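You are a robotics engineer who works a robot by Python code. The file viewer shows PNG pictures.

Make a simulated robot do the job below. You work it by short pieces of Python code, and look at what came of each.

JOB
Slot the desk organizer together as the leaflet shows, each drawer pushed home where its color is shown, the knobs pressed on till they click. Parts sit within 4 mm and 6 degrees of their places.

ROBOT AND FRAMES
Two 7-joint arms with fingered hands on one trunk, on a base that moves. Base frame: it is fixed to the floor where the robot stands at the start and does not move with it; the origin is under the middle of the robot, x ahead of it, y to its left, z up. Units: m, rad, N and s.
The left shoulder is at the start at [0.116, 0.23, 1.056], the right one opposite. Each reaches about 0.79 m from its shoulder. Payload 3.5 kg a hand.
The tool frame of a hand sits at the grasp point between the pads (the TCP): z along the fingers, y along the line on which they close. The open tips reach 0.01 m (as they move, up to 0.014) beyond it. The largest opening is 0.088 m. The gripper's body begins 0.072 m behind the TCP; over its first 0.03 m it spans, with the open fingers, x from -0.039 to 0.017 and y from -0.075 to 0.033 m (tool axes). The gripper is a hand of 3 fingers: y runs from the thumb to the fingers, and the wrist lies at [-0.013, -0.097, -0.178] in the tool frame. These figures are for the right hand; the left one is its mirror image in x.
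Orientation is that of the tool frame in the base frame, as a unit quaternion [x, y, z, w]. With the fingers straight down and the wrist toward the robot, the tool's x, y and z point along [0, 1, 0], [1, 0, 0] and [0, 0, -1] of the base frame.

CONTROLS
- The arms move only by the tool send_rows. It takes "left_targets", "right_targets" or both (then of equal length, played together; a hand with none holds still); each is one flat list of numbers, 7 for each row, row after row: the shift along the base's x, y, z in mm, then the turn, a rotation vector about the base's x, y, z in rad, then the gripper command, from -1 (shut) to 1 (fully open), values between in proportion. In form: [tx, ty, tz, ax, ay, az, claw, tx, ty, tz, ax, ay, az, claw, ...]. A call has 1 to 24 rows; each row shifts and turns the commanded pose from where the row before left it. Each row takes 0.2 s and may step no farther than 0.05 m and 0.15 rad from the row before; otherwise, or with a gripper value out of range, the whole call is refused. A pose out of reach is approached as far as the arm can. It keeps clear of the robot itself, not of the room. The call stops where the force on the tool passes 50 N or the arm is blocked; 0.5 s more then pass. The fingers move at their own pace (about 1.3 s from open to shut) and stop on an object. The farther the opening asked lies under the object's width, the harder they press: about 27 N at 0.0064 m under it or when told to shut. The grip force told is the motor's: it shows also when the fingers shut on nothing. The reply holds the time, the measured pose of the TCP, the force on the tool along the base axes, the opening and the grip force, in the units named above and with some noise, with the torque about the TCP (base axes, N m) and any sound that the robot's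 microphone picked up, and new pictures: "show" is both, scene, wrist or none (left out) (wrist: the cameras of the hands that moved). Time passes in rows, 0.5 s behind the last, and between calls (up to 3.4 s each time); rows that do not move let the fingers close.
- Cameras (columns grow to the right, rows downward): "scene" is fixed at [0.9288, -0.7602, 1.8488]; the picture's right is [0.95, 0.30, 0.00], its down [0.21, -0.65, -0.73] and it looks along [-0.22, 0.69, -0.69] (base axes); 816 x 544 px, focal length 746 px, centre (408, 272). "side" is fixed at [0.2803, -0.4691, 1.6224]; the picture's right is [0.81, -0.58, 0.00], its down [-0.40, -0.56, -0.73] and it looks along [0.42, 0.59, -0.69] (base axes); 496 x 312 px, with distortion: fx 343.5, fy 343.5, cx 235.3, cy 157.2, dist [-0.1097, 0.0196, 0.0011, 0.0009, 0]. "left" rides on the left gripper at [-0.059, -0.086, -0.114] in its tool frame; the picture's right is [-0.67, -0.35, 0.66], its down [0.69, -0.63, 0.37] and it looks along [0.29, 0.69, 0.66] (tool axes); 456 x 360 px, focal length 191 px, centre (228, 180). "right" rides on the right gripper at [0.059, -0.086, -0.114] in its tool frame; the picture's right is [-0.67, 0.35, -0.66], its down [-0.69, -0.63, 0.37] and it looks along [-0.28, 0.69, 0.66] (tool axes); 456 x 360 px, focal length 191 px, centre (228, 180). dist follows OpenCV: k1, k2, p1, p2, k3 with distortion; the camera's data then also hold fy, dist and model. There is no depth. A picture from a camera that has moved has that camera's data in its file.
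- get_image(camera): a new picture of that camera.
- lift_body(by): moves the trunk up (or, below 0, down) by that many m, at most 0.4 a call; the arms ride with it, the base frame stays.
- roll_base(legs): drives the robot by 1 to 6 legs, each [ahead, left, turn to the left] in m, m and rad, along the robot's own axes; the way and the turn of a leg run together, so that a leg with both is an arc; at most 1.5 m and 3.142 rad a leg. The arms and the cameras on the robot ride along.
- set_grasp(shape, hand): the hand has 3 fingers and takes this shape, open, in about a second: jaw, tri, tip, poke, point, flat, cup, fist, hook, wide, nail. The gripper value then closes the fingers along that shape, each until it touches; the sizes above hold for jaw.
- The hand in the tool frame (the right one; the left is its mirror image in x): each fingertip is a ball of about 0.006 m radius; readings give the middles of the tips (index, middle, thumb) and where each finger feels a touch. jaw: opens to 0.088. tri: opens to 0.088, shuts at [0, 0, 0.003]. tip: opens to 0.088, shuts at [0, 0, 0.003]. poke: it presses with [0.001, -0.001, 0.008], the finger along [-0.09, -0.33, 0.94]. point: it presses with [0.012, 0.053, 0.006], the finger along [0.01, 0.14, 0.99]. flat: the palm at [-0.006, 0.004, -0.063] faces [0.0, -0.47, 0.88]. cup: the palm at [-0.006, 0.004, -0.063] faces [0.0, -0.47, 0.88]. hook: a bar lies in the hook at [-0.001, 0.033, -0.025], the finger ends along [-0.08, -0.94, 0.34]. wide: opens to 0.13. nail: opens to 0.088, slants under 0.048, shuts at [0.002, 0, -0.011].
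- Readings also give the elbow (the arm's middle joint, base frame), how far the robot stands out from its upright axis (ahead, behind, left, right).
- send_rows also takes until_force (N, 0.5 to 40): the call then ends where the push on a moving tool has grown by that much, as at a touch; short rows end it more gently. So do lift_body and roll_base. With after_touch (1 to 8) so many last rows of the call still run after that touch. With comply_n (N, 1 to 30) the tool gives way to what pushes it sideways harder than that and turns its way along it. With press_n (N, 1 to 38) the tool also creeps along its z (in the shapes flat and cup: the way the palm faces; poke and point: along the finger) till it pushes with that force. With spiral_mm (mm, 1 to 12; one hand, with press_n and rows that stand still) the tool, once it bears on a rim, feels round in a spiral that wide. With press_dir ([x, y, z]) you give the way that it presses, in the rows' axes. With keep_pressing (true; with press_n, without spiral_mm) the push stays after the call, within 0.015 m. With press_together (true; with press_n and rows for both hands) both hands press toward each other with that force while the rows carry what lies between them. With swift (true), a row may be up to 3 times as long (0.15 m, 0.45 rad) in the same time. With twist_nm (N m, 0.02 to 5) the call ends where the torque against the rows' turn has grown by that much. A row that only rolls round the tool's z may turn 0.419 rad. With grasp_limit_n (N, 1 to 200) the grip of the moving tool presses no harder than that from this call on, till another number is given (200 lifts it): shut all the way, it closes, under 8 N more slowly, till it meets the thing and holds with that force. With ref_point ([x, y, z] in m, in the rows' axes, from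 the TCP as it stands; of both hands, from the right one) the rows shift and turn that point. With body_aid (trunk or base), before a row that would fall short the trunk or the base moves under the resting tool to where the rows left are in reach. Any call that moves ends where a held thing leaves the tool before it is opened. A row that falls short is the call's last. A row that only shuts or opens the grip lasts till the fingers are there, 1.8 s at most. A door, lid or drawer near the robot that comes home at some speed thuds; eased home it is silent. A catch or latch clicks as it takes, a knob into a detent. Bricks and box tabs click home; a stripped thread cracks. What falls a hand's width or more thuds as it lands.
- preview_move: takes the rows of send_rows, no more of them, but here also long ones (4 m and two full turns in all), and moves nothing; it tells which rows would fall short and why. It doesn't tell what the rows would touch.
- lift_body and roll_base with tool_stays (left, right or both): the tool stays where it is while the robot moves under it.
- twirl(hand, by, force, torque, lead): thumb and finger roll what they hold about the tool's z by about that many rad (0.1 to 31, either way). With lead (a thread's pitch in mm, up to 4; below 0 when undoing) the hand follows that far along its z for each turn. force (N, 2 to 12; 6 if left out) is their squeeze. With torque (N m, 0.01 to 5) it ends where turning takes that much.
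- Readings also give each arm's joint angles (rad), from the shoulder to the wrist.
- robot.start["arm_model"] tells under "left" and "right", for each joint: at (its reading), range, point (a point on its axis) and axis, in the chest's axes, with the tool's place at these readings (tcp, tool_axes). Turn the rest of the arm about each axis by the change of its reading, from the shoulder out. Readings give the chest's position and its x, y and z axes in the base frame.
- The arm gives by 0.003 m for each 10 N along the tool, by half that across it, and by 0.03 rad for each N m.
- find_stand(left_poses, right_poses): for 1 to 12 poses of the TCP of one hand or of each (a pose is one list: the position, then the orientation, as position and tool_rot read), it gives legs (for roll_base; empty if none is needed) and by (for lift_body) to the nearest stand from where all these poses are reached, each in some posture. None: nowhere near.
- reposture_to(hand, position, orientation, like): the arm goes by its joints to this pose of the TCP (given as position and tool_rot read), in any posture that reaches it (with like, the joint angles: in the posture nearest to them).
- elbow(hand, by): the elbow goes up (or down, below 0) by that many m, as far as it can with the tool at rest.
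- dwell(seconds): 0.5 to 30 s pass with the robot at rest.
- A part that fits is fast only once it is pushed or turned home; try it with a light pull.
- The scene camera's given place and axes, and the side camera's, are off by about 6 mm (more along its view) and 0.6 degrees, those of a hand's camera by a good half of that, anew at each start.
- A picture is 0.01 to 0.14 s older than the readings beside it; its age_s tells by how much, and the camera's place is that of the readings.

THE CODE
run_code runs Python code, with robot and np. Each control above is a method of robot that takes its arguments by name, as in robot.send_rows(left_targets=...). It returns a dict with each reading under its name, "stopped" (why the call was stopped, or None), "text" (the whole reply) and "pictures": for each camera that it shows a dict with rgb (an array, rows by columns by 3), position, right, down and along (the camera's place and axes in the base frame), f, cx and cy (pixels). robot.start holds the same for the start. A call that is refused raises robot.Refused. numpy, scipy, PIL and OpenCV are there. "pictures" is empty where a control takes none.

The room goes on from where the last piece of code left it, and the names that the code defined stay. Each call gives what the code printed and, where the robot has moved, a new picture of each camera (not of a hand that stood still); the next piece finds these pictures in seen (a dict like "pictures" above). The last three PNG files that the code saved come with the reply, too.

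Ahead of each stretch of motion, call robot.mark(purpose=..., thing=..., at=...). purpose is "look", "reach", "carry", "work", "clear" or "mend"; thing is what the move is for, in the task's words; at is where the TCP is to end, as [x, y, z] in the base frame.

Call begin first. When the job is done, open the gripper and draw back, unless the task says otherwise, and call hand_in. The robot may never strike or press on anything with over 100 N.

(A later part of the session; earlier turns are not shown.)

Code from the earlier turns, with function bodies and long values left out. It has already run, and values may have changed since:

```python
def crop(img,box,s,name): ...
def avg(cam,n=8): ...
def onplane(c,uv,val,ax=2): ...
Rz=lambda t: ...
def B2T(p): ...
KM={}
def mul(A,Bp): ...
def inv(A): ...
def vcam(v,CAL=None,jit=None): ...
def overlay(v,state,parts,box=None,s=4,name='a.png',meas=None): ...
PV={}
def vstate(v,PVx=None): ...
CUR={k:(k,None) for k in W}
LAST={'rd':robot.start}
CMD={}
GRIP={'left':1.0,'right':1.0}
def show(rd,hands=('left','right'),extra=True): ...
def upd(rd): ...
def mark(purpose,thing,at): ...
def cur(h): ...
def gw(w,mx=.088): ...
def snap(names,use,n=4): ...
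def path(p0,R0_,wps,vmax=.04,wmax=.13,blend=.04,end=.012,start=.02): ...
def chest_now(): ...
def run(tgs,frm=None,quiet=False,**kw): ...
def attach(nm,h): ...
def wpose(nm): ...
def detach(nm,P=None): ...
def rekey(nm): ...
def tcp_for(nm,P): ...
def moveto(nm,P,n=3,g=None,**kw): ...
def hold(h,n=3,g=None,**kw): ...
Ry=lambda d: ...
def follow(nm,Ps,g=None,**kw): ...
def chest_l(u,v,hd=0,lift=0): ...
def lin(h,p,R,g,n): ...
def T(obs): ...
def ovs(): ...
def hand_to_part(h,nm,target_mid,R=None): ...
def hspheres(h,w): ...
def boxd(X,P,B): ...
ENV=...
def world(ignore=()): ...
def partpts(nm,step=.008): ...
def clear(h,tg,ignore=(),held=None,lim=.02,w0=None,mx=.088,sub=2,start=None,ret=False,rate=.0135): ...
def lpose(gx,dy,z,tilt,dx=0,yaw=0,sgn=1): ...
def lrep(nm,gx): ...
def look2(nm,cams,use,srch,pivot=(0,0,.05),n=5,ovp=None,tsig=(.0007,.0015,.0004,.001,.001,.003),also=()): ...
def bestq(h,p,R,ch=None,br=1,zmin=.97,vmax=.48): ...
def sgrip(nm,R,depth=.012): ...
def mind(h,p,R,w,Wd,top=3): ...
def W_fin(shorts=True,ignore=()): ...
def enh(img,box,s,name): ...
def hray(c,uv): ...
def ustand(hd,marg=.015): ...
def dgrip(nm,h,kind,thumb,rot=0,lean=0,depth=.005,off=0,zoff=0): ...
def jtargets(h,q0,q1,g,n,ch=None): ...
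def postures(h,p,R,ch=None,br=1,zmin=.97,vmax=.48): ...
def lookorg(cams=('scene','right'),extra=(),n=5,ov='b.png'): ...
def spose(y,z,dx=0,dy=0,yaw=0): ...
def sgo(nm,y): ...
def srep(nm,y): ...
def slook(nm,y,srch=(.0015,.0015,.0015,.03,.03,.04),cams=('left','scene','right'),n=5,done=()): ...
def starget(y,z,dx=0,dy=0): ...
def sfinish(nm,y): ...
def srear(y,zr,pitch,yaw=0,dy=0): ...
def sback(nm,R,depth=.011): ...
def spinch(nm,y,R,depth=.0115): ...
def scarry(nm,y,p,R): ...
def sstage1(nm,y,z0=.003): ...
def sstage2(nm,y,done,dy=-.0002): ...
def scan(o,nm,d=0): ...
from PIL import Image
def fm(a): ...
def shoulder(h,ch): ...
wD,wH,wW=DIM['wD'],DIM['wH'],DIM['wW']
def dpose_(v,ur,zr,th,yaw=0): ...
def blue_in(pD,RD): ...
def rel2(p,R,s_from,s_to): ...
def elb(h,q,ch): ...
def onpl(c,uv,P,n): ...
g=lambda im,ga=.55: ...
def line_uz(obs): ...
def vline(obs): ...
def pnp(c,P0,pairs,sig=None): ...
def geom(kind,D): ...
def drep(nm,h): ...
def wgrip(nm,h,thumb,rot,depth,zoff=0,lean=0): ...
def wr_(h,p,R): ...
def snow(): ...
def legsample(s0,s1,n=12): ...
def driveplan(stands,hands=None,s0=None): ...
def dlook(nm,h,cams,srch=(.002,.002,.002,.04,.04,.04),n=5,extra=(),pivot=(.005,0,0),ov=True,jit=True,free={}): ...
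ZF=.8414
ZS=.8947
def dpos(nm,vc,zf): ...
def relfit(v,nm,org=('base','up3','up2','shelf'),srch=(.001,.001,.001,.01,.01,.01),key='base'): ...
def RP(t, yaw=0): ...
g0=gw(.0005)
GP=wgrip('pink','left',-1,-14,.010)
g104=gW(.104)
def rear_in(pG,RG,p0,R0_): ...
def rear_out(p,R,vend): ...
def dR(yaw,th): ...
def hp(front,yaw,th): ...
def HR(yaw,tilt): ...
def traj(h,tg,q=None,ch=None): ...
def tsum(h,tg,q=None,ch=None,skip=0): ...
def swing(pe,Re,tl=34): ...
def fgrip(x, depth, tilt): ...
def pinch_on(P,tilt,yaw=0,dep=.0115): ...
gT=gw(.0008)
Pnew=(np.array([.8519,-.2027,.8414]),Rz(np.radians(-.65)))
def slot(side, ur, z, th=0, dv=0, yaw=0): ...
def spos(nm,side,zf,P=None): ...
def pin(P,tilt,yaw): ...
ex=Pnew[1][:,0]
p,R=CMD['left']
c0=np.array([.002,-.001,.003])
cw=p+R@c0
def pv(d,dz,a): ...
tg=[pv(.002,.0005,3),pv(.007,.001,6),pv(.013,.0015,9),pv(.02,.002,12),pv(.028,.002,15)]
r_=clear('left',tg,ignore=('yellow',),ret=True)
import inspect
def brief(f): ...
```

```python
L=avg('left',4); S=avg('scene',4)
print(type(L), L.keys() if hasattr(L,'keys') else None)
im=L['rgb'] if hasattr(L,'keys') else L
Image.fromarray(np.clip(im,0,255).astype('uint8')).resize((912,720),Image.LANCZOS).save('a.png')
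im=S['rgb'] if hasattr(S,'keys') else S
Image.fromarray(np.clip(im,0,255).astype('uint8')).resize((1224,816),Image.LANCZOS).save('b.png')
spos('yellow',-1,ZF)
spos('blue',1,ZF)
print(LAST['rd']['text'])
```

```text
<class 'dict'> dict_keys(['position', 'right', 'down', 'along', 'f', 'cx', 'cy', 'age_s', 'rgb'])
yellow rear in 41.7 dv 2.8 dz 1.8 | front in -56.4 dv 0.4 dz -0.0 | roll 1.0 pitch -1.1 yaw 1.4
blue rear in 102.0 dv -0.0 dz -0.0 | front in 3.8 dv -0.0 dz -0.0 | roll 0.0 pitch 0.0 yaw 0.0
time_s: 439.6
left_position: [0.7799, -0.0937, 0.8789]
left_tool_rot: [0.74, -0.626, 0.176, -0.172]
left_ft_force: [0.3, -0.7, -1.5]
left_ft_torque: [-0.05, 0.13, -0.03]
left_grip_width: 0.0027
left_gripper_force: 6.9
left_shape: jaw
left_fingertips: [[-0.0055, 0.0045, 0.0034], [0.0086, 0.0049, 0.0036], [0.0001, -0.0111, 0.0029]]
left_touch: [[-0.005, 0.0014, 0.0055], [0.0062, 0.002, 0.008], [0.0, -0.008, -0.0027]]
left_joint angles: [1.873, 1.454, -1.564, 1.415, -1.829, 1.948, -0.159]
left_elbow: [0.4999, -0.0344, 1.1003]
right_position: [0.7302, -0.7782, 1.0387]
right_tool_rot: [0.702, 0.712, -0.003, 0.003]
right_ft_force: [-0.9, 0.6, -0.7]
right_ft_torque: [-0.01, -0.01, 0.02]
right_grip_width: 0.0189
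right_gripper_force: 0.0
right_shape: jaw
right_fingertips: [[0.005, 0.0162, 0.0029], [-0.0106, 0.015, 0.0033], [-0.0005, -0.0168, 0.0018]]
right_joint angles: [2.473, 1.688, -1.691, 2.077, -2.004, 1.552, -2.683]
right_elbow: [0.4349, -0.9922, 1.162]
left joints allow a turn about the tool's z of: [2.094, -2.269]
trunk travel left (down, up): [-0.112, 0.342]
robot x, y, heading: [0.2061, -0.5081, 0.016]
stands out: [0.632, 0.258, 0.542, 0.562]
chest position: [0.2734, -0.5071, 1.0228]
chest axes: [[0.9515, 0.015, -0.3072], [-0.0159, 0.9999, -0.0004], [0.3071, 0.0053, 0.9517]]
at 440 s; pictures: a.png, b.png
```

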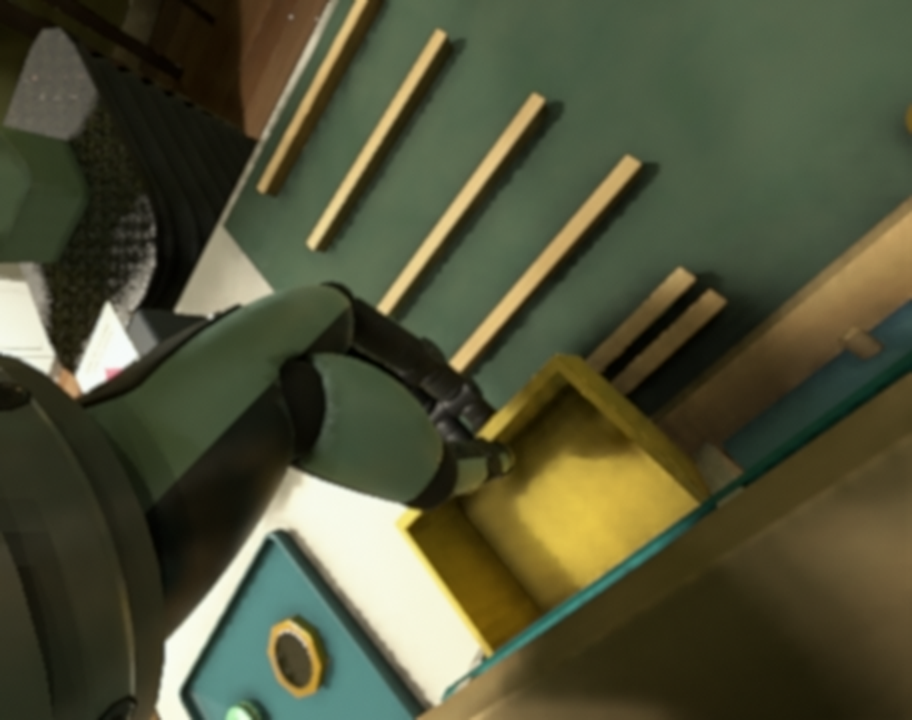

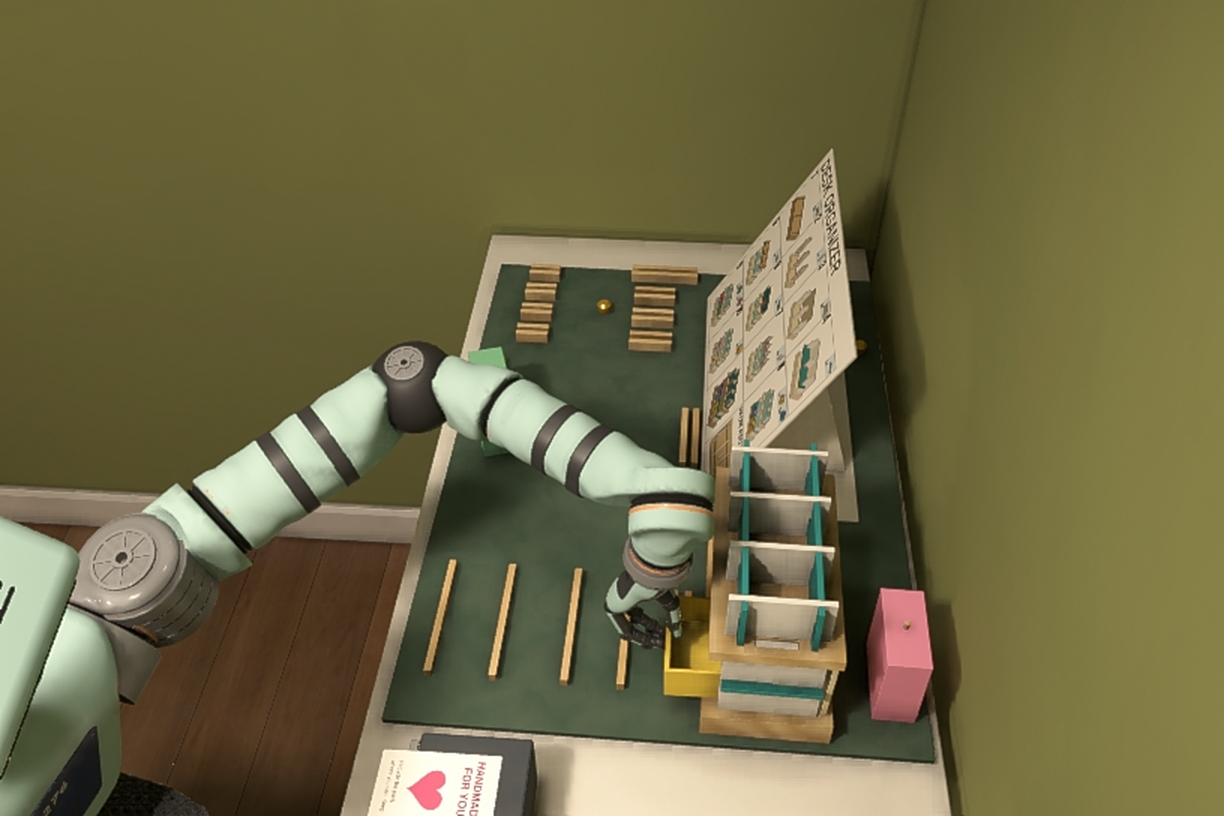

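```python
p0,R0_=cur('left')
g22=gw(.022)
vy=-0.2545-0.017
tg=[(p0,R0_,g22),(p0+[0,0,0.003],R0_,g22)]+path(p0+[0,0,0.003],R0_,[(np.array([0.739,-0.252,0.897]),RP(31),g22),(np.array([0.712,-0.262,0.893]),RP(46),g22),(np.array([0.708,vy,0.872]),RP(64),gw(.008)),(np.array([0.722,vy,0.868]),RP(68),g0)],vmax=0.02,blend=0.012,start=0.01,end=0.008)
print(len(tg))
clear('left',tg,ignore=(),lim=0.02)
print(tsum('left',tg))
tp=[(np.array([u,vy,0.868]),RP(68),g0) for u in np.arange(0.727,0.803,0.005)]
clear('left',tp,ignore=('yellow',),lim=0.02,start=(tg[-1][0],tg[-1][1]),w0=0.0)
print(tsum('left',tg+tp))
for t in tg: print(np.round(t[0],4),round(t[2],2))
```

```text
10
left clear: yellow -0.8(thumb@0), s3 15.9(cam@0)
('margin 0.36 (q4@8) min|q6| 1.20 maxstep 0.17 err 0.1 elz 1.10 end [1.7, 1.7, -1.5, 2.1, -2.3, 1.2, 0.8]', array([ 1.6674,  1.7475, -1.475 ,  2.1476, -2.2803,  1.2012,  0.8251]))
left clear: shelf -4.3(thumb@15), base 6.2(mid@15), up1 16.1(mid@15)
('margin 0.36 (q4@8) min|q6| 1.17 maxstep 0.17 err 0.1 elz 1.08 end [1.7, 1.6, -1.5, 1.8, -2.2, 1.2, 0.7]', array([ 1.6866,  1.5572, -1.4732,  1.8011, -2.1756,  1.1668,  0.6519]))
[ 0.7443 -0.2512  0.8789] -0.5
[ 0.7443 -0.2512  0.8819] -0.5
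[ 0.7414 -0.2516  0.8899] -0.5
[ 0.7323 -0.2545  0.8957] -0.5
[ 0.7208 -0.2587  0.8943] -0.5
[ 0.7126 -0.2627  0.8906] -0.82
[ 0.7102 -0.2662  0.8837] -0.82
[ 0.7092 -0.2695  0.8762] -0.82
[ 0.7154 -0.2715  0.8699] -0.99
[ 0.722  -0.2715  0.868 ] -0.99
at 440 s; pictures: none, as the robot has not moved
```

```python
mark('work','yellow drawer',[0.794,vy,0.868])
rd=run({'left':tg})
print(rd['stopped'])
if not rd['stopped']:
    rd=run({'left':tp},until_force=3)
    print(rd['stopped'], cur('left')[0], rd['left_ft_force'])
```

```text
left p [ 0.7216 -0.2713  0.8673] y [-0.371  0.001 -0.929] z [ 0.929  0.011 -0.371] F [0.6 0.5 0.6] M [-0.02 -0.02 -0.02] w 0.0 gf 7.0
   q [ 1.65  1.76 -1.45  2.17 -2.3   1.22  0.84] el [ 0.404 -0.075  1.097] tips [[-0.0049, 0.0032, 0.0041], [0.0095, 0.0038, 0.0032], [0.0002, -0.0035, 0.003]]
  > left joints allow a turn about the tool's z of: [0.698, -1.047]
   err mm [-0.4  0.2 -0.7] deg [ 0.27 -0.22  0.55]
None
STOPPED: stopped in row 16 (left hand): the force on the tool changed by as much as was asked; the commanded pose now lies on the row's line, as far along as the tool got
left p [ 0.7917 -0.271   0.866 ] y [-0.383  0.003 -0.924] z [ 0.924  0.002 -0.383] F [-0.1 -0.4 -0.2] M [-0.04 -0.02 -0.02] w 0.0 gf 6.8
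   q [ 1.69  1.59 -1.48  1.86 -2.19  1.18  0.67] el [ 0.448 -0.1    1.086] tips [[-0.0049, 0.0032, 0.0041], [0.0095, 0.0032, 0.0032], [0.0014, -0.0028, 0.0033]]
  > left joints allow a turn about the tool's z of: [1.222, -3.665]
  > stopped in row 16 (left hand): the force on the tool changed by as much as was asked; the commanded pose now lies on the row's line, as far along as the tool got
   err mm [-10.3   0.5  -2. ] deg [0.19 0.53 0.05]
stopped in row 16 (left hand): the force on the tool changed by as much as was asked; the commanded pose now lies on the row's line, as far along as the tool got [ 0.7917 -0.271   0.866 ] [0.0, -0.4, -0.2]
at 447 s; pictures: scene, left, side
```

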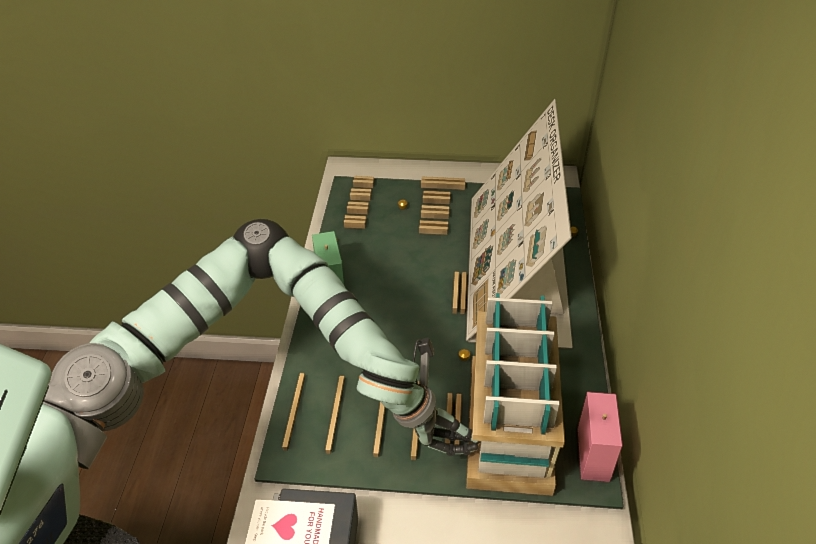

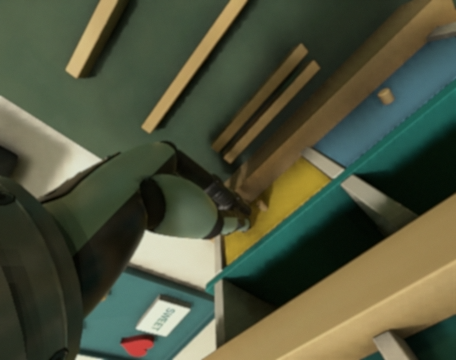

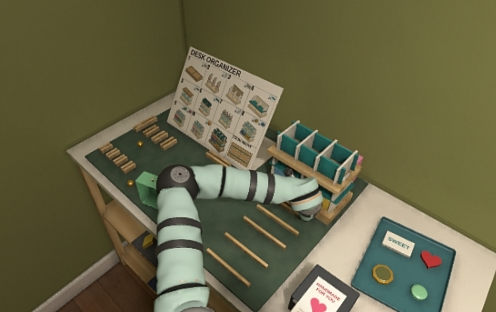

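```python
detach('yellow',slot(-1,0.8519+0.05+0.001,ZF)) if False else None
Pb_=wpose('blue'); print(Pb_[0])
Py_=mul(Pnew,(np.array([inv(Pnew)[1]@Pb_[0]+inv(Pnew)[0]][0])*[1,-1,1],np.eye(3)))
print(Py_[0])
detach('yellow',Py_)
for k_ in ['base','up1','up2','up3','shelf','back','blue']: rekey(k_)
Vs=snap(['left'],['base','up1','up2','up3','shelf','yellow','blue'],n=6)
v=Vs[0]
out=relfit(v,'yellow',org=('base','up1','up2','shelf'))
print(out)
overlay(v,vstate(v),['base','up1','up2','shelf','yellow','blue'],box=(190,40,456,320),s=4,name='a.png')
crop(g(v['cam']['rgb']),(190,40,456,320),4,'b.png')
```

```text
[ 0.8063 -0.1496  0.8635]
[ 0.8051 -0.2548  0.8635]
({'base': (array([ 0.8035, -0.2534,  0.8648]), array([[ 0.9999,  0.0158, -0.0013],
       [-0.0158,  0.9999,  0.0002],
       [ 0.0013, -0.0002,  1.    ]])), 'up1': (array([ 0.8039, -0.2531,  0.8646]), array([[ 0.9999,  0.0169, -0.0008],
       [-0.0169,  0.9999,  0.0011],
       [ 0.0008, -0.0011,  1.    ]])), 'up2': (array([ 0.8037, -0.2534,  0.8646]), array([[ 0.9999,  0.0165, -0.0011],
       [-0.0165,  0.9999, -0.0013],
       [ 0.001 ,  0.0013,  1.    ]])), 'shelf': (array([ 0.8033, -0.2536,  0.8643]), array([[ 0.9998,  0.0175, -0.0015],
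       [-0.0175,  0.9998, -0.0023],
       [ 0.0015,  0.0023,  1.    ]]))}, {'base': (array([ 0.8519, -0.2027,  0.8414]), array([[ 0.9999,  0.0113,  0.    ],
       [-0.0113,  0.9999,  0.    ],
       [ 0.    ,  0.    ,  1.    ]])), 'up1': (array([ 0.8507, -0.3078,  0.829 ]), array([[ 0.9999,  0.0154, -0.    ],
       [-0.0154,  0.9999, -0.0013],
       [-0.    ,  0.0013,  1.    ]])), 'up2': (array([ 0.8516, -0.2029,  0.829 ]), array([[ 0.9999,  0.0163, -0.0001],
       [-0.0163,  0.9999, -0.0038],
       [-0.    ,  0.0038,  1.    ]])), 'shelf': (array([ 0.8516, -0.2029,  0.8947]), array([[ 0.9999,  0.0113,  0.    ],
       [-0.0113,  0.9999,  0.    ],
       [ 0.    ,  0.    ,  1.    ]]))})
at 449 s; pictures: a.png, b.png
```

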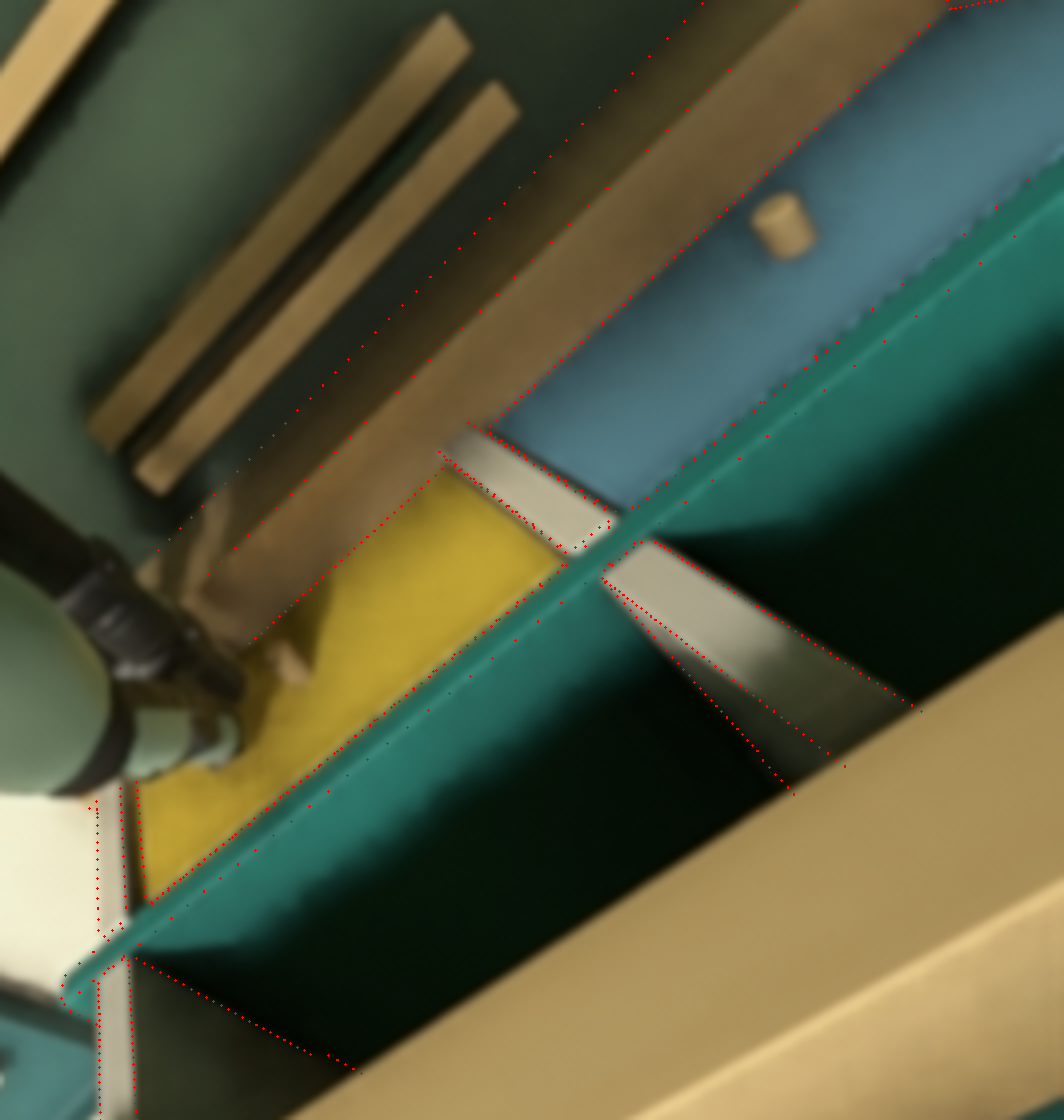

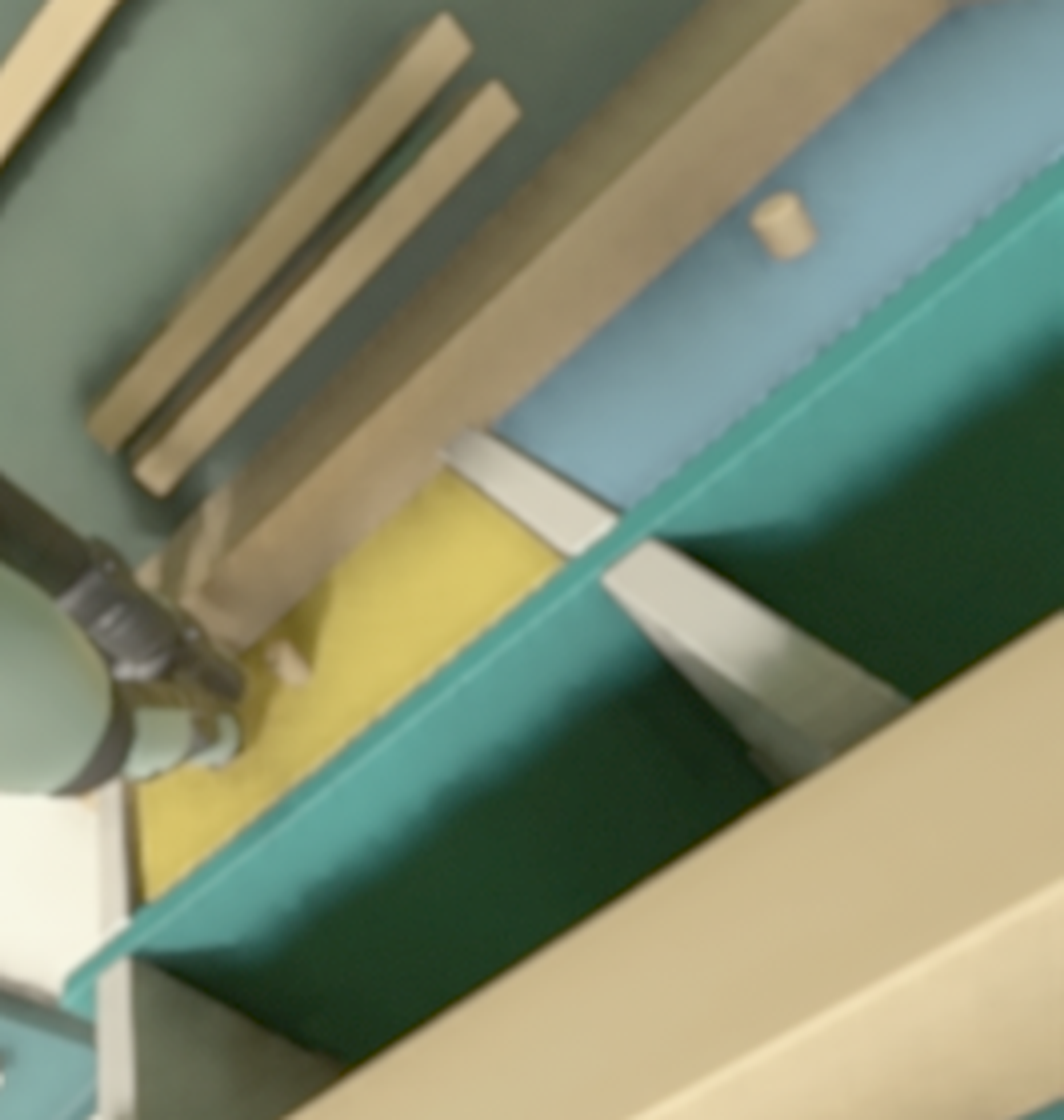

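```python
Pyel=out[0]['up2']
for k_,P_ in out[1].items(): rekey(k_); PV[CUR[k_][0]]=P_
detach('yellow',(np.array([0.8040,-0.2540,0.8635]),Pnew[1]))
VY=v
cL=vcam(v)
Vs2=snap(['side','scene'],[],n=4)
cSd=vcam(Vs2[0]); cSc=vcam(Vs2[1])
crop(Vs2[0]['cam']['rgb'],(270,110,496,312),5,'a.png')
crop(Vs2[1]['cam']['rgb'],(420,360,680,544),4,'b.png')
for uv in [(165,275),(103,275),(95,262),(214,295),(82,335)]:
    print('L',uv,np.round(B2T(onplane(cL,uv,0.825)),3))
for uv in [(382,217),(486,246),(352,282),(450,312)]:
    print('side',uv,np.round(B2T(onplane(cSd,uv,0.82)),3))
for k_,P_ in PV.items():
    if k_.startswith('blue#') and np.linalg.norm(P_[0])<0.1: print(k_,np.round(P_[0],4),np.round(P_[1][:,0],3),np.round(P_[1][:,2],3))
print(wpose('pink'),wpose('green'))
print(KM['left']['lim'])
print(snow(), shoulder('left',chest_now()))
```

```text
L (165, 275) [ 0.807 -0.408  0.825]
L (103, 275) [ 0.751 -0.449  0.825]
L (95, 262) [ 0.735 -0.435  0.825]
L (214, 295) [ 0.879 -0.403  0.825]
L (82, 335) [ 0.785 -0.578  0.825]
side (382, 217) [ 0.913 -0.429  0.82 ]
side (486, 246) [ 1.022 -0.707  0.82 ]
side (352, 282) [ 0.67  -0.464  0.82 ]
side (450, 312) [ 0.76 -0.69  0.82]
blue#324 [-0.0106 -0.0013 -0.0213] [ 0.058 -0.777  0.626] [ 0.022 -0.626 -0.779]
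blue#325 [-0.0119 -0.0033 -0.0211] [ 0.056 -0.78   0.624] [ 0.026 -0.623 -0.782]
blue#326 [-0.0119 -0.0032 -0.0228] [ 0.067 -0.764  0.642] [ 0.029 -0.641 -0.767]
blue#329 [-0.0136 -0.0017 -0.0217] [ 0.069 -0.779  0.624] [ 0.041 -0.622 -0.782]
blue#330 [-0.0123 -0.0015 -0.0221] [ 0.074 -0.766  0.639] [ 0.036 -0.638 -0.769]
(array([ 0.9855, -0.245 ,  0.9086]), array([[-0.0004,  0.026 ,  0.9997],
       [-0.0001,  0.9997, -0.026 ],
       [-1.    , -0.0001, -0.0004]])) (array([0.5042, 0.1027, 0.909 ]), array([[ 0.    ,  0.3021, -0.9533],
       [ 0.    , -0.9533, -0.3021],
       [-1.    ,  0.    ,  0.    ]]))
[[-1.1519  2.9671]
 [-0.4014  2.5656]
 [-2.5656  2.5656]
 [ 0.0349  2.5133]
 [-2.8623  2.8623]
 [-2.8623  2.8623]
 [-3.002   3.002 ]]
(np.float64(0.09787486397539163), np.float64(-0.5395028554157971), np.float64(-10.879578220614858)) [ 0.2432 -0.3234  1.0137]
at 452 s; pictures: a.png, b.png
```

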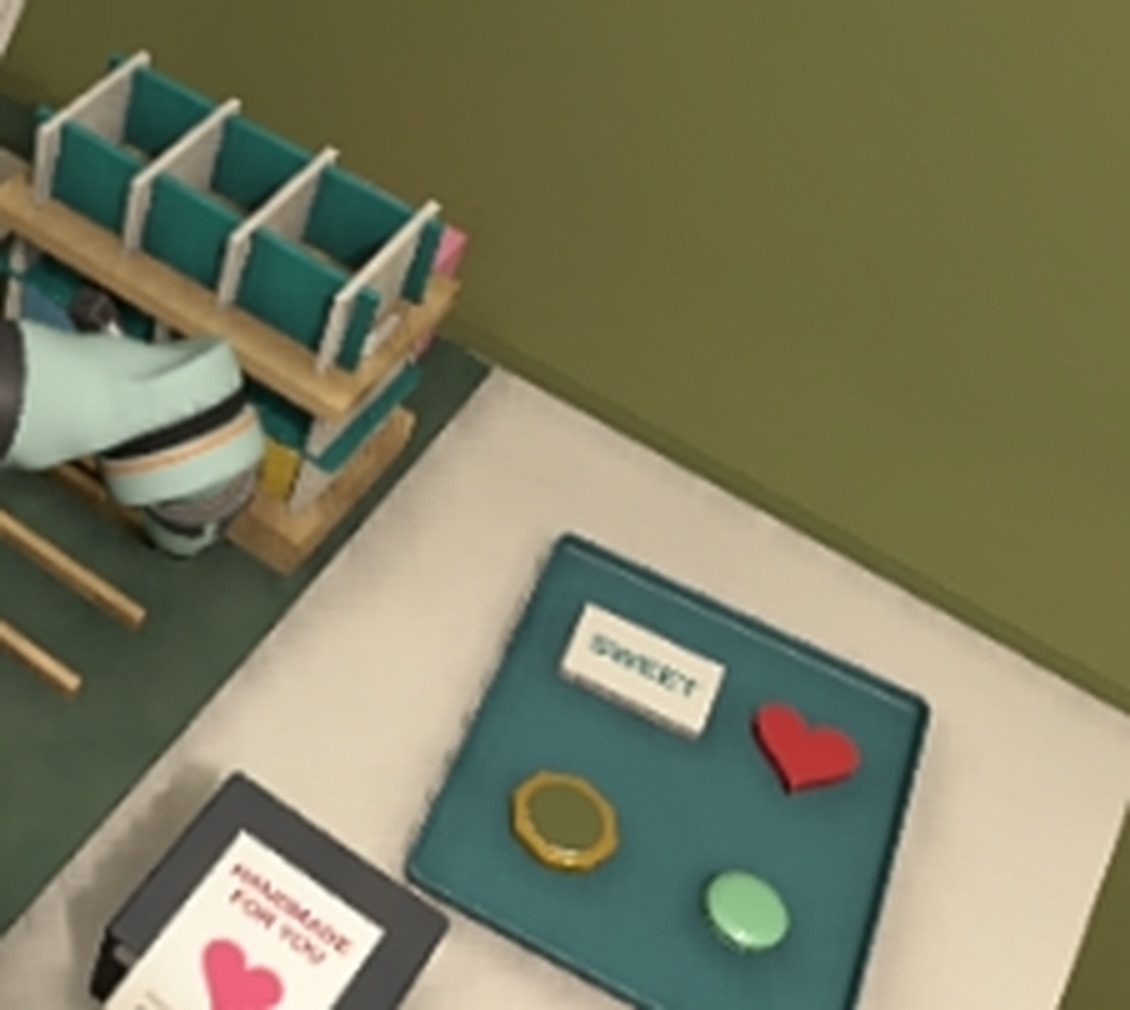

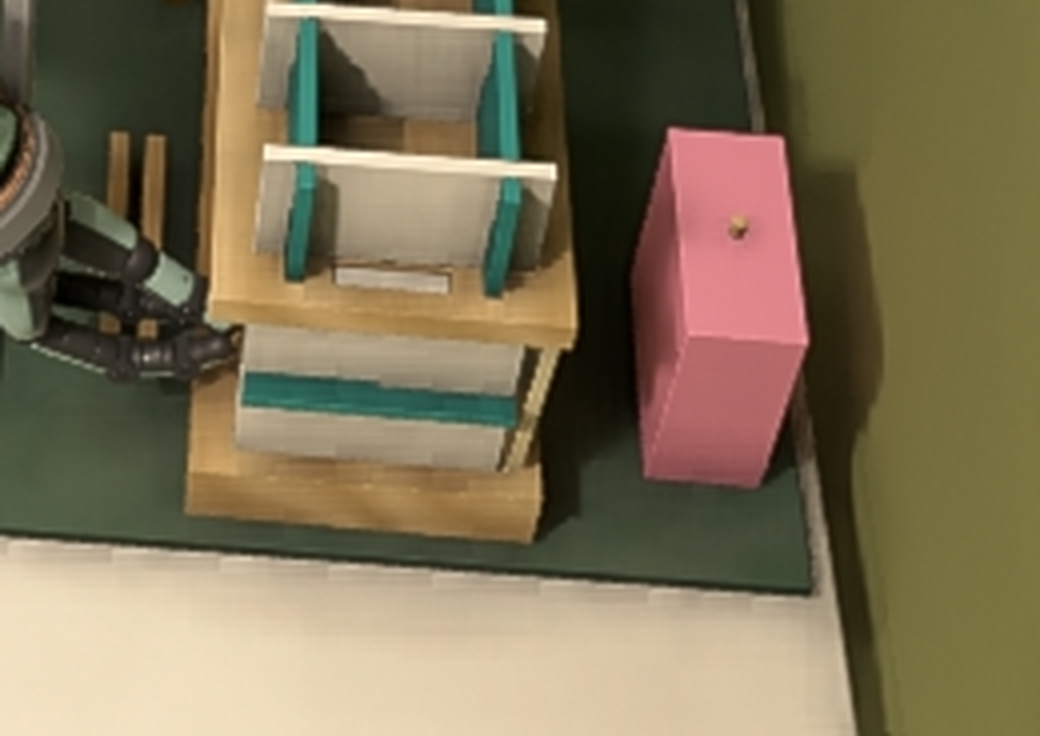

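```python
xd=np.array([0,-0.775,0.632]); xd/=np.linalg.norm(xd); zd=np.array([0,-xd[2],xd[1]])
HKin=(np.array([0.0,-0.002,-0.0218]),np.c_[xd,np.cross(zd,xd),zd])
HK=inv(HKin); print(HK)
def standing(u,v,yaw,dz=0):
    return (np.array([u,v,0.8107+wD+dz]),Rz(np.radians(yaw))@np.array([[0,0,1.],[0,1,0],[-1,0,0]]))
print(wD,wH,wW,GP)
PP=wpose('pink')
pP,RPk=mul(PP,GP); print(pP,RPk,wr_('left',pP,RPk))
Ptl=slot(1,0.80,ZS+0.001); print(Ptl)
pI,RI=mul(Ptl,HK); print(pI,RI)
pI2,RI2=mul(slot(1,0.86,ZS+0.001),HK)
for st in [(0.131,-0.47,-33),(0.131,-0.52,-33),(0.10,-0.45,-33),(0.05,-0.42,-25),(0.04,-0.36,-20),(0.0,-0.3,-20),(0.0,-0.3,0),(0.0,-0.2,-20),(-0.05,-0.2,-10)]:
    ch=chest_l(*st,-0.01)
    s=str(st)+' rear '+str(bestq('left',pP,RPk,ch))
    for (u,v_,yw) in [(0.70,-0.307,90),(0.70,-0.307,120),(0.70,-0.307,60),(0.68,-0.07,90)]:
        Q=standing(u,v_,yw)
        s+=' | %s %s'%(bestq('left',*mul(Q,GP),ch),bestq('left',*mul(Q,HK),ch))
    s+=' || ins '+str(bestq('left',pI,RI,ch))+str(bestq('left',pI2,RI2,ch))
    print(s)
```

```text
(array([ 0.0122,  0.    , -0.0182]), array([[ 0.   , -0.775,  0.632],
       [-1.   , -0.   ,  0.   ],
       [ 0.   , -0.632, -0.775]]))
0.09816110267915071 0.044152404585610205 0.09456121872406907 (array([0.0098, 0.    , 0.001 ]), array([[ 0.2419,  0.    ,  0.9703],
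       [ 0.    ,  1.    ,  0.    ],
       [-0.9703,  0.    ,  0.2419]]))
[ 0.9865 -0.245   0.8988] [[-0.9701  0.026   0.2414]
 [ 0.0252  0.9997 -0.0064]
 [-0.2415 -0.0001 -0.9704]] [ 0.9283 -0.3405  1.0684]
(array([ 0.7013, -0.1484,  0.9178]), array([[ 0.9999,  0.0113,  0.    ],
       [-0.0113,  0.9999,  0.    ],
       [ 0.    ,  0.    ,  1.    ]]))
[ 0.7136 -0.1485  0.8996] [[-0.0113 -0.7749  0.6319]
 [-0.9999  0.0088 -0.0072]
 [ 0.     -0.632  -0.775 ]]
(0.131, -0.47, -33) rear 0.61(q4 0.8 q7 -2.4) | 0.43(q4 1.7 q7 0.1) 0.66(q4 1.7 q7 1.1) | 0.64(q4 1.6 q7 0.5) 0.40(q4 2.1 q7 1.9) | 0.44(q4 1.8 q7 -0.3) 0.76(q4 1.4 q7 0.5) | 0.44(q4 1.5 q7 -0.6) 0.09(q4 0.8 q7 0.0) || ins 0.16(q4 2.0 q7 0.0)0.38(q4 1.8 q7 -0.4)
(0.131, -0.52, -33) rear 0.63(q4 0.7 q7 -1.7) | 0.49(q4 1.7 q7 -0.1) 0.62(q4 1.6 q7 1.0) | 0.60(q4 1.6 q7 0.4) 0.53(q4 2.0 q7 1.7) | 0.48(q4 1.9 q7 -0.4) 0.50(q4 1.3 q7 0.3) | 0.44(q4 1.4 q7 -0.8)   --   || ins 0.11(q4 1.9 q7 -0.2)0.30(q4 1.6 q7 -0.2)
(0.1, -0.45, -33) rear   --   | 0.40(q4 1.5 q7 -0.0) 0.78(q4 1.7 q7 1.0) | 0.60(q4 1.4 q7 0.5) 0.46(q4 2.1 q7 1.9) | 0.34(q4 1.7 q7 -0.4) 0.73(q4 1.3 q7 0.5) | 0.49(q4 1.4 q7 -0.6) 0.20(q4 0.8 q7 0.2) || ins 0.27(q4 1.9 q7 0.0)0.60(q4 1.7 q7 -0.2)
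(0.05, -0.42, -25) rear   --   | 0.32(q4 1.0 q7 -0.4) 1.08(q4 1.4 q7 1.1) | 0.46(q4 0.9 q7 0.2) 0.63(q4 1.9 q7 2.0) | 0.35(q4 1.2 q7 -0.6) 0.59(q4 0.9 q7 0.5) | 0.28(q4 1.1 q7 -0.7) 0.42(q4 0.7 q7 0.4) || ins 0.80(q4 1.7 q7 0.0)0.88(q4 1.4 q7 -0.1)
(0.04, -0.36, -20) rear   --   |   --   1.14(q4 1.4 q7 1.2) | 0.07(q4 0.4 q7 -0.3) 0.67(q4 1.8 q7 0.9) | 0.26(q4 0.8 q7 -0.9) 0.63(q4 0.7 q7 0.6) | 0.27(q4 1.0 q7 -0.7) 0.88(q4 0.9 q7 0.7) || ins 0.89(q4 1.6 q7 0.2)0.96(q4 1.3 q7 0.0)
(0.0, -0.3, -20) rear   --   |   --   1.10(q4 1.1 q7 1.1) |   --   0.85(q4 1.7 q7 0.7) |   --     --   | 0.04(q4 0.6 q7 -1.0) 0.85(q4 0.9 q7 0.9) || ins 0.99(q4 1.4 q7 0.2)0.93(q4 1.0 q7 -0.0)
(0.0, -0.3, 0) rear   --   |   --     --   |   --   1.16(q4 1.2 q7 0.8) |   --     --   |   --     --   || ins 0.77(q4 0.8 q7 -0.1)  --  
(0.0, -0.2, -20) rear   --   |   --   1.02(q4 1.1 q7 1.2) |   --   0.93(q4 1.6 q7 -0.5) |   --     --   |   --   1.12(q4 1.2 q7 1.0) || ins 0.99(q4 1.3 q7 0.4)0.80(q4 0.8 q7 0.0)
(-0.05, -0.2, -10) rear   --   |   --     --   |   --   0.99(q4 1.0 q7 1.0) |   --     --   |   --     --   || ins   --    --
at 452 s; pictures: none, as the robot has not moved
```

```python
ENV['tray']=((0.66,-0.72,0.80),(1.02,-0.425,0.832))
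S1=(0.131,-0.475,-33)
p0,R0_=cur('left')
tgA=path(p0,R0_,[(np.array([0.755,-0.271,0.872]),RP(66),g0),(np.array([0.715,-0.265,0.94]),RP(40,-8),g0),(np.array([0.70,-0.25,1.05]),RP(8,-22),g0)],vmax=0.04,blend=0.03,start=0.015,end=0.02)
print(len(tgA)); clear('left',tgA,ignore=('yellow',)); s_,qA=tsum('left',tgA); print(s_)
pA_,RA_=rel2(tgA[-1][0],tgA[-1][1],snow(),S1); print(pA_,RA_)
legs,TG,ss=driveplan([S1],hands={'left':(tgA[-1][0],tgA[-1][1]),'right':cur('right')}) if False else driveplan([S1])
print(legs, TG['right'][-1][0])
ch1=chest_l(*S1,-0.01)
tgB=rear_in(pP,RPk,pA_,RA_)
print(len(tgB)); clear('left',tgB,start=(pA_,RA_),w0=0.13,mx=.13)
print(tsum('left',tgB+[(pP,RPk,g104)],q=qA,ch=ch1))
for t in tgB: print(np.round(t[0],3),np.round(t[1][:,2],2),np.round(t[1][:,1],2))
Rr_=avg('right',3); Image.fromarray(np.clip(g(Rr_['rgb']),0,255).astype('uint8')).resize((912,720),Image.LANCZOS).save('a.png')
```

```text
11
left clear: shelf 11.1(thumb@0), base 11.2(mid@0)
margin 0.05 (q6@9) min|q6| 1.19 maxstep 0.33 err 0.2 elz 1.09 end [2.6, 1.1, -2.5, 1.0, -2.0, 2.8, -1.4]
[ 0.7978 -0.4335  1.05  ] [[-0.6962 -0.7109  0.0999]
 [-0.7179  0.6894 -0.0969]
 [ 0.     -0.1392 -0.9903]]
[[0.006667111179884144, 0.07265838624220922, -0.3860741919801335]] [ 0.415  -0.9918  1.0386]
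14
left clear: pink 6.4(mid@13), bwall 15.3(cam@13), s1 19.8(wrist@13)
('margin 0.05 (q3@6) min|q6| 1.63 maxstep 0.20 err 0.2 elz 1.11 end [2.0, 1.3, -2.3, 0.8, -2.0, 1.6, -1.6]', array([ 2.0334,  1.2852, -2.2544,  0.7563, -1.9974,  1.6258, -1.5855]))
[ 0.803 -0.425  1.05 ] [ 0.12 -0.09 -0.99] [-0.68  0.72 -0.14]
[ 0.813 -0.406  1.05 ] [ 0.15 -0.06 -0.99] [-0.62  0.77 -0.14]
[ 0.827 -0.381  1.05 ] [ 0.2  -0.04 -0.98] [-0.52  0.84 -0.14]
[ 0.841 -0.355  1.05 ] [ 0.25 -0.02 -0.97] [-0.43  0.9  -0.13]
[ 0.855 -0.33   1.05 ] [ 0.3  -0.01 -0.95] [-0.32  0.94 -0.11]
[ 0.869 -0.304  1.05 ] [ 0.36  0.   -0.93] [-0.21  0.97 -0.08]
[ 0.883 -0.279  1.05 ] [ 0.41  0.   -0.91] [-0.11  0.99 -0.05]
[ 0.898 -0.255  1.049] [ 0.45 -0.   -0.89] [-0.    1.   -0.01]
[ 0.925 -0.247  1.032] [ 0.45 -0.01 -0.89] [0.03 1.   0.01]
[ 0.957 -0.246  1.008] [ 0.42 -0.01 -0.91] [0.03 1.   0.  ]
[ 0.979 -0.245  0.979] [ 0.37 -0.01 -0.93] [0.03 1.   0.  ]
[ 0.984 -0.245  0.948] [ 0.29 -0.01 -0.96] [0.03 1.   0.  ]
[ 0.986 -0.245  0.929] [ 0.25 -0.01 -0.97] [0.03 1.   0.  ]
[ 0.986 -0.245  0.921] [ 0.24 -0.01 -0.97] [ 0.03  1.   -0.  ]
at 454 s; pictures: a.png
```

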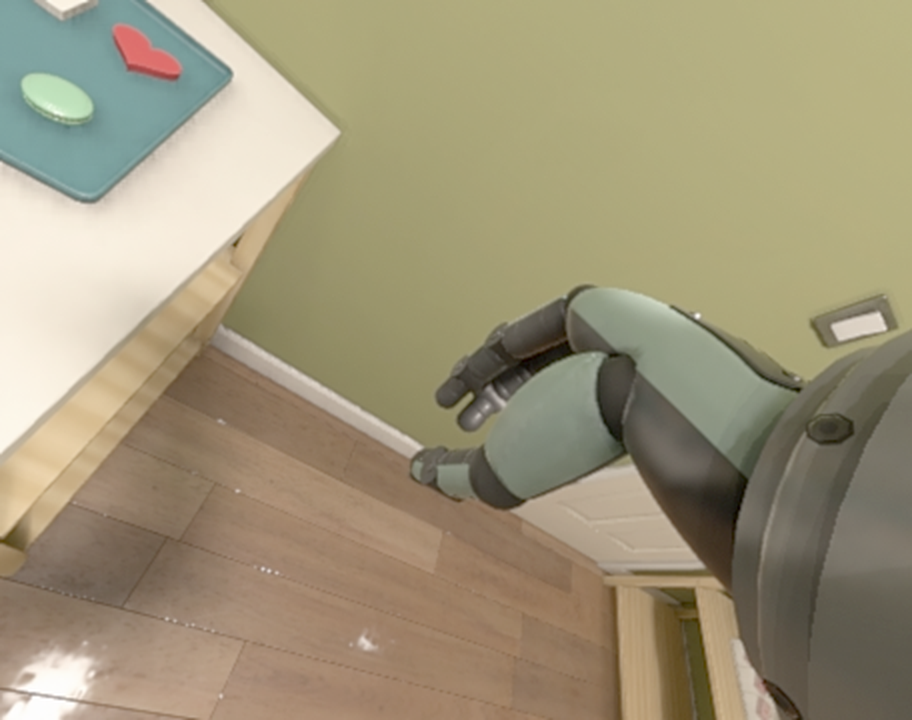

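```python
tgA=path(p0,R0_,[(np.array([0.755,-0.271,0.872]),RP(66),g0),(np.array([0.725,-0.268,0.92]),RP(45,-5),g0),(np.array([0.715,-0.265,0.985]),RP(18,-20),g0)],vmax=0.04,blend=0.03,start=0.015,end=0.02)
print(len(tgA)); clear('left',tgA,ignore=('yellow',)); s_,qA=tsum('left',tgA); print(s_)
pA_,RA_=rel2(tgA[-1][0],tgA[-1][1],snow(),S1); print(pA_,RA_)
ssx=legsample(snow(),S1); print(type(ssx),len(ssx))
try:
    sw=[rel2(tgA[-1][0],tgA[-1][1],snow(),s)+(g0,) for s in ss]
    clear('left',sw,start=tgA[-1][:2],w0=0.0,lim=.04)
except Exception as e: print(e)
def rin(pG,RG,pa,Ra):
    return path(pa,Ra,[(np.array([0.90,-0.40,0.995]),Rz(np.radians(10))@Ry(-8)@RG,g104),(np.array([0.968,-0.33,0.985]),Ry(-8)@RG,g104),(pG+[-0.004,0,0.06],Ry(-5)@RG,g104),(pG+[0,0,0.022],RG,g104)],vmax=0.04,blend=0.025,start=0.02,end=0.008)
tgB=rin(pP,RPk,pA_,RA_)
print(len(tgB)); clear('left',tgB,start=(pA_,RA_),w0=0.13,mx=.13,lim=.03)
print(tsum('left',tgB+[(pP,RPk,g104)],q=qA,ch=ch1))
print([round(float(np.linalg.norm(wr_('left',t[0],t[1])-shoulder('left',ch1))),3) for t in tgB])
```

```text
10
left clear: shelf 10.9(thumb@0), base 11.0(mid@0)
margin 0.35 (q6@9) min|q6| 1.19 maxstep 0.22 err 0.2 elz 1.09 end [2.3, 1.4, -1.8, 1.3, -2.1, 2.5, -0.8]
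[ 0.8061 -0.4531  0.985 ] [[-0.6707 -0.7054  0.2292]
 [-0.7417  0.6379 -0.2073]
 [-0.     -0.309  -0.9511]]
<class 'tuple'> 2
left clear: top 31.1(idx@4), s1 35.8(thumb@3)
14
left clear: s1 3.9(mid@7), longB 4.0(mid@7), pink 6.4(mid@13), bwall 15.3(cam@13), top 23.4(mid@7)
('margin 0.34 (q6@0) min|q6| 1.72 maxstep 0.13 err 0.0 elz 1.10 end [1.9, 1.3, -2.0, 0.8, -2.2, 1.7, -1.6]', array([ 1.9355,  1.3224, -1.9972,  0.7607, -2.2093,  1.7224, -1.628 ]))
[0.536, 0.541, 0.544, 0.546, 0.546, 0.544, 0.544, 0.551, 0.561, 0.566, 0.571, 0.578, 0.584, 0.587]
at 454 s; pictures: none, as the robot has not moved
```

```python
def rin(pG,RG,pa,Ra):
    return path(pa,Ra,[(np.array([0.90,-0.43,0.99]),Rz(np.radians(10))@Ry(-8)@RG,g104),(np.array([0.978,-0.385,0.978]),Ry(-7)@RG,g104),(pG+[-0.002,-0.005,0.062],Ry(-5)@RG,g104),(pG+[0,0,0.022],RG,g104)],vmax=0.04,blend=0.025,start=0.02,end=0.008)
tgB=rin(pP,RPk,pA_,RA_)
print(len(tgB)); clear('left',tgB,start=(pA_,RA_),w0=0.13,mx=.13,lim=.03)
print(tsum('left',tgB+[(pP,RPk,g104)],q=qA,ch=ch1))
print([round(float(np.linalg.norm(wr_('left',t[0],t[1])-shoulder('left',ch1))),3) for t in tgB])
print(ustand(-33))
```

```text
15
left clear: pink 6.4(mid@14), bwall 15.3(cam@14), s1 19.8(wrist@14), longB 29.6(wrist@14)
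('margin 0.34 (q6@0) min|q6| 1.73 maxstep 0.14 err 0.2 elz 1.10 end [1.9, 1.3, -2.0, 0.8, -2.2, 1.7, -1.6]', array([ 1.9298,  1.3239, -1.9834,  0.7609, -2.2202,  1.7274, -1.6307]))
[0.537, 0.543, 0.548, 0.551, 0.552, 0.552, 0.555, 0.569, 0.583, 0.581, 0.578, 0.577, 0.58, 0.585, 0.587]
0.12386067183605254
at 454 s; pictures: none, as the robot has not moved
```

```python
mark('clear','yellow drawer',tgA[-1][0])
rd=run({'left':tgA})
assert not rd['stopped']
mark('reach','pink drawer',pP)
legs,TG,ss=driveplan([S1]); print(legs)
clear('left',TG['left'],lim=.04)
rd=robot.roll_base(legs=legs); upd(rd); print(rd['stopped'],snow())
rd=robot.set_grasp(shape='wide',hand='left'); upd(rd); GRIP['left']=1; show(rd,('left',))
print(shoulder('left',chest_now()))
```

```text
left p [ 0.7145 -0.2676  0.9868] y [-0.893  0.321 -0.314] z [ 0.293 -0.115 -0.949] F [-1.  -0.1 -0.3] M [ 0.02 -0.01 -0.02] w 0.0 gf 7.2
   q [ 2.25  1.37 -1.8   1.3  -2.09  2.53 -0.81] el [ 0.481 -0.165  1.163] tips [[-0.0049, 0.0032, 0.0041], [0.0095, 0.0032, 0.0032], [0.0014, -0.0028, 0.0033]]
  > left joints allow a turn about the tool's z of: [3.142, -2.793]
   err mm [-0.5 -2.6  1.8] deg [-0.58 -0.13  0.07]
[[0.006766162178365624, 0.07267610747171947, -0.3860741919801335]]
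left clear: top 33.6(idx@4), s1 37.7(thumb@3)
None (np.float64(0.13209420786434517), np.float64(-0.47299378457723007), np.float64(-32.93845333315155))
left p [ 0.8064 -0.4488  0.9857] y [-0.708  0.632 -0.315] z [ 0.229 -0.216 -0.949] F [-0.5  0.2 -0.1] M [ 0.01 -0.   -0.03] w 0.1227 gf 0.0
   q [ 2.25  1.37 -1.8   1.31 -2.09  2.53 -0.81] el [ 0.629 -0.268  1.163] tips [[-0.0052, 0.0678, -0.0089], [0.0102, 0.0693, -0.0096], [0.0002, -0.067, -0.0088]]
[ 0.347  -0.3259  1.0141]
at 459 s; pictures: scene, right, left, side
```

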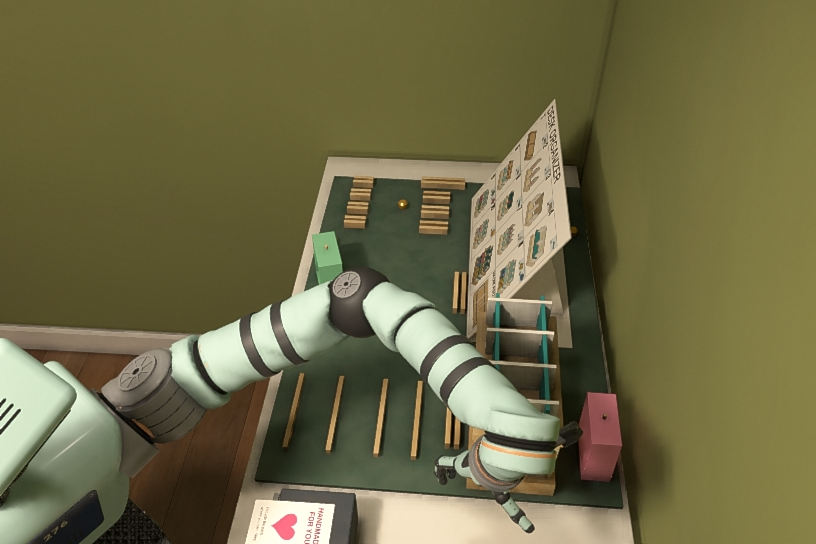

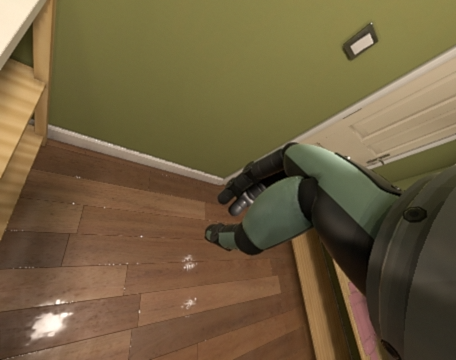

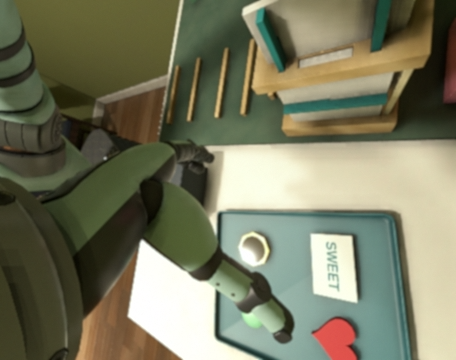

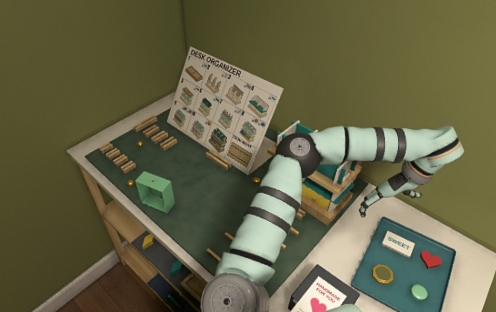

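```python
pa,Ra=cur('left')
tgB=rin(pP,RPk,pa,Ra)
clear('left',tgB,mx=.13,lim=.03)
s_,q_=tsum('left',tgB+[(pP,RPk,g104)]); print(s_)
assert float(s_.split()[1])>0.2
rd=run({'left':tgB})
dlook('pink','left',['left','scene'],srch=(0.002,0.002,0.0005,0.005,0.005,0.03),pivot=(0.05,0,0))
print(wpose('pink'))
```

```text
left clear: pink 6.4(mid@14), bwall 15.3(cam@14), s1 19.8(wrist@14), longB 29.6(wrist@14)
margin 0.33 (q6@0) min|q6| 1.74 maxstep 0.14 err 0.2 elz 1.10 end [1.9, 1.3, -2.0, 0.8, -2.2, 1.7, -1.6]
left p [ 0.987  -0.2456  0.9195] y [ 0.027  1.    -0.004] z [ 0.245 -0.011 -0.97 ] F [-0.7 -0.2  0.3] M [ 0.01 -0.05 -0.03] w 0.104 gf 0.2
   q [ 2.    1.34 -2.02  0.79 -2.24  1.77 -1.66] el [ 0.646 -0.271  1.111] tips [[-0.0053, 0.0582, -0.0028], [0.0089, 0.0588, -0.0008], [-0.0001, -0.0583, -0.0028]]
  > left joints allow a turn about the tool's z of: [1.745, -0.175]
   err mm [ 0.6 -0.6 -1.3] deg [-0.24 -0.19 -0.04]
search pink 351.0 -> 355.0 [ 0.2  0.4 -0.1 -0.  -0.1 -0.3]
views: [('left', 28, 0.09), ('scene', 55, 0.13)]
pink#379 [ 0.9854 -0.2448  0.909 ] rv [ 0.9 90.1 -1.4] moved [-0.2 -0.1  0.5 -0.3  0.2  0.4] sd [0.4 0.4 0.6 0.2 0.3 0.4]
pink [ 0.9854 -0.2448  0.909 ] x [-0.001 -0.006 -1.   ] z [ 1.    -0.025 -0.001]
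 tips [[-14.6, 57.4, 6.2], [-9.1, 58.0, -7.0], [-13.1, -59.1, 1.0]]
 touch [[-6.4, 0.6, 7.9], [-1.2, 1.2, -2.4], [-13.1, -8.8, 1.0]] x in tool [ 0.246 -0.002  0.969] y in tool [0.002 1.    0.001]
(array([ 0.9854, -0.2448,  0.909 ]), array([[-0.0014,  0.0249,  0.9997],
       [-0.0059,  0.9997, -0.0249],
       [-1.    , -0.006 , -0.0012]]))
at 463 s; pictures: scene, left, side, a.png, b.png
```

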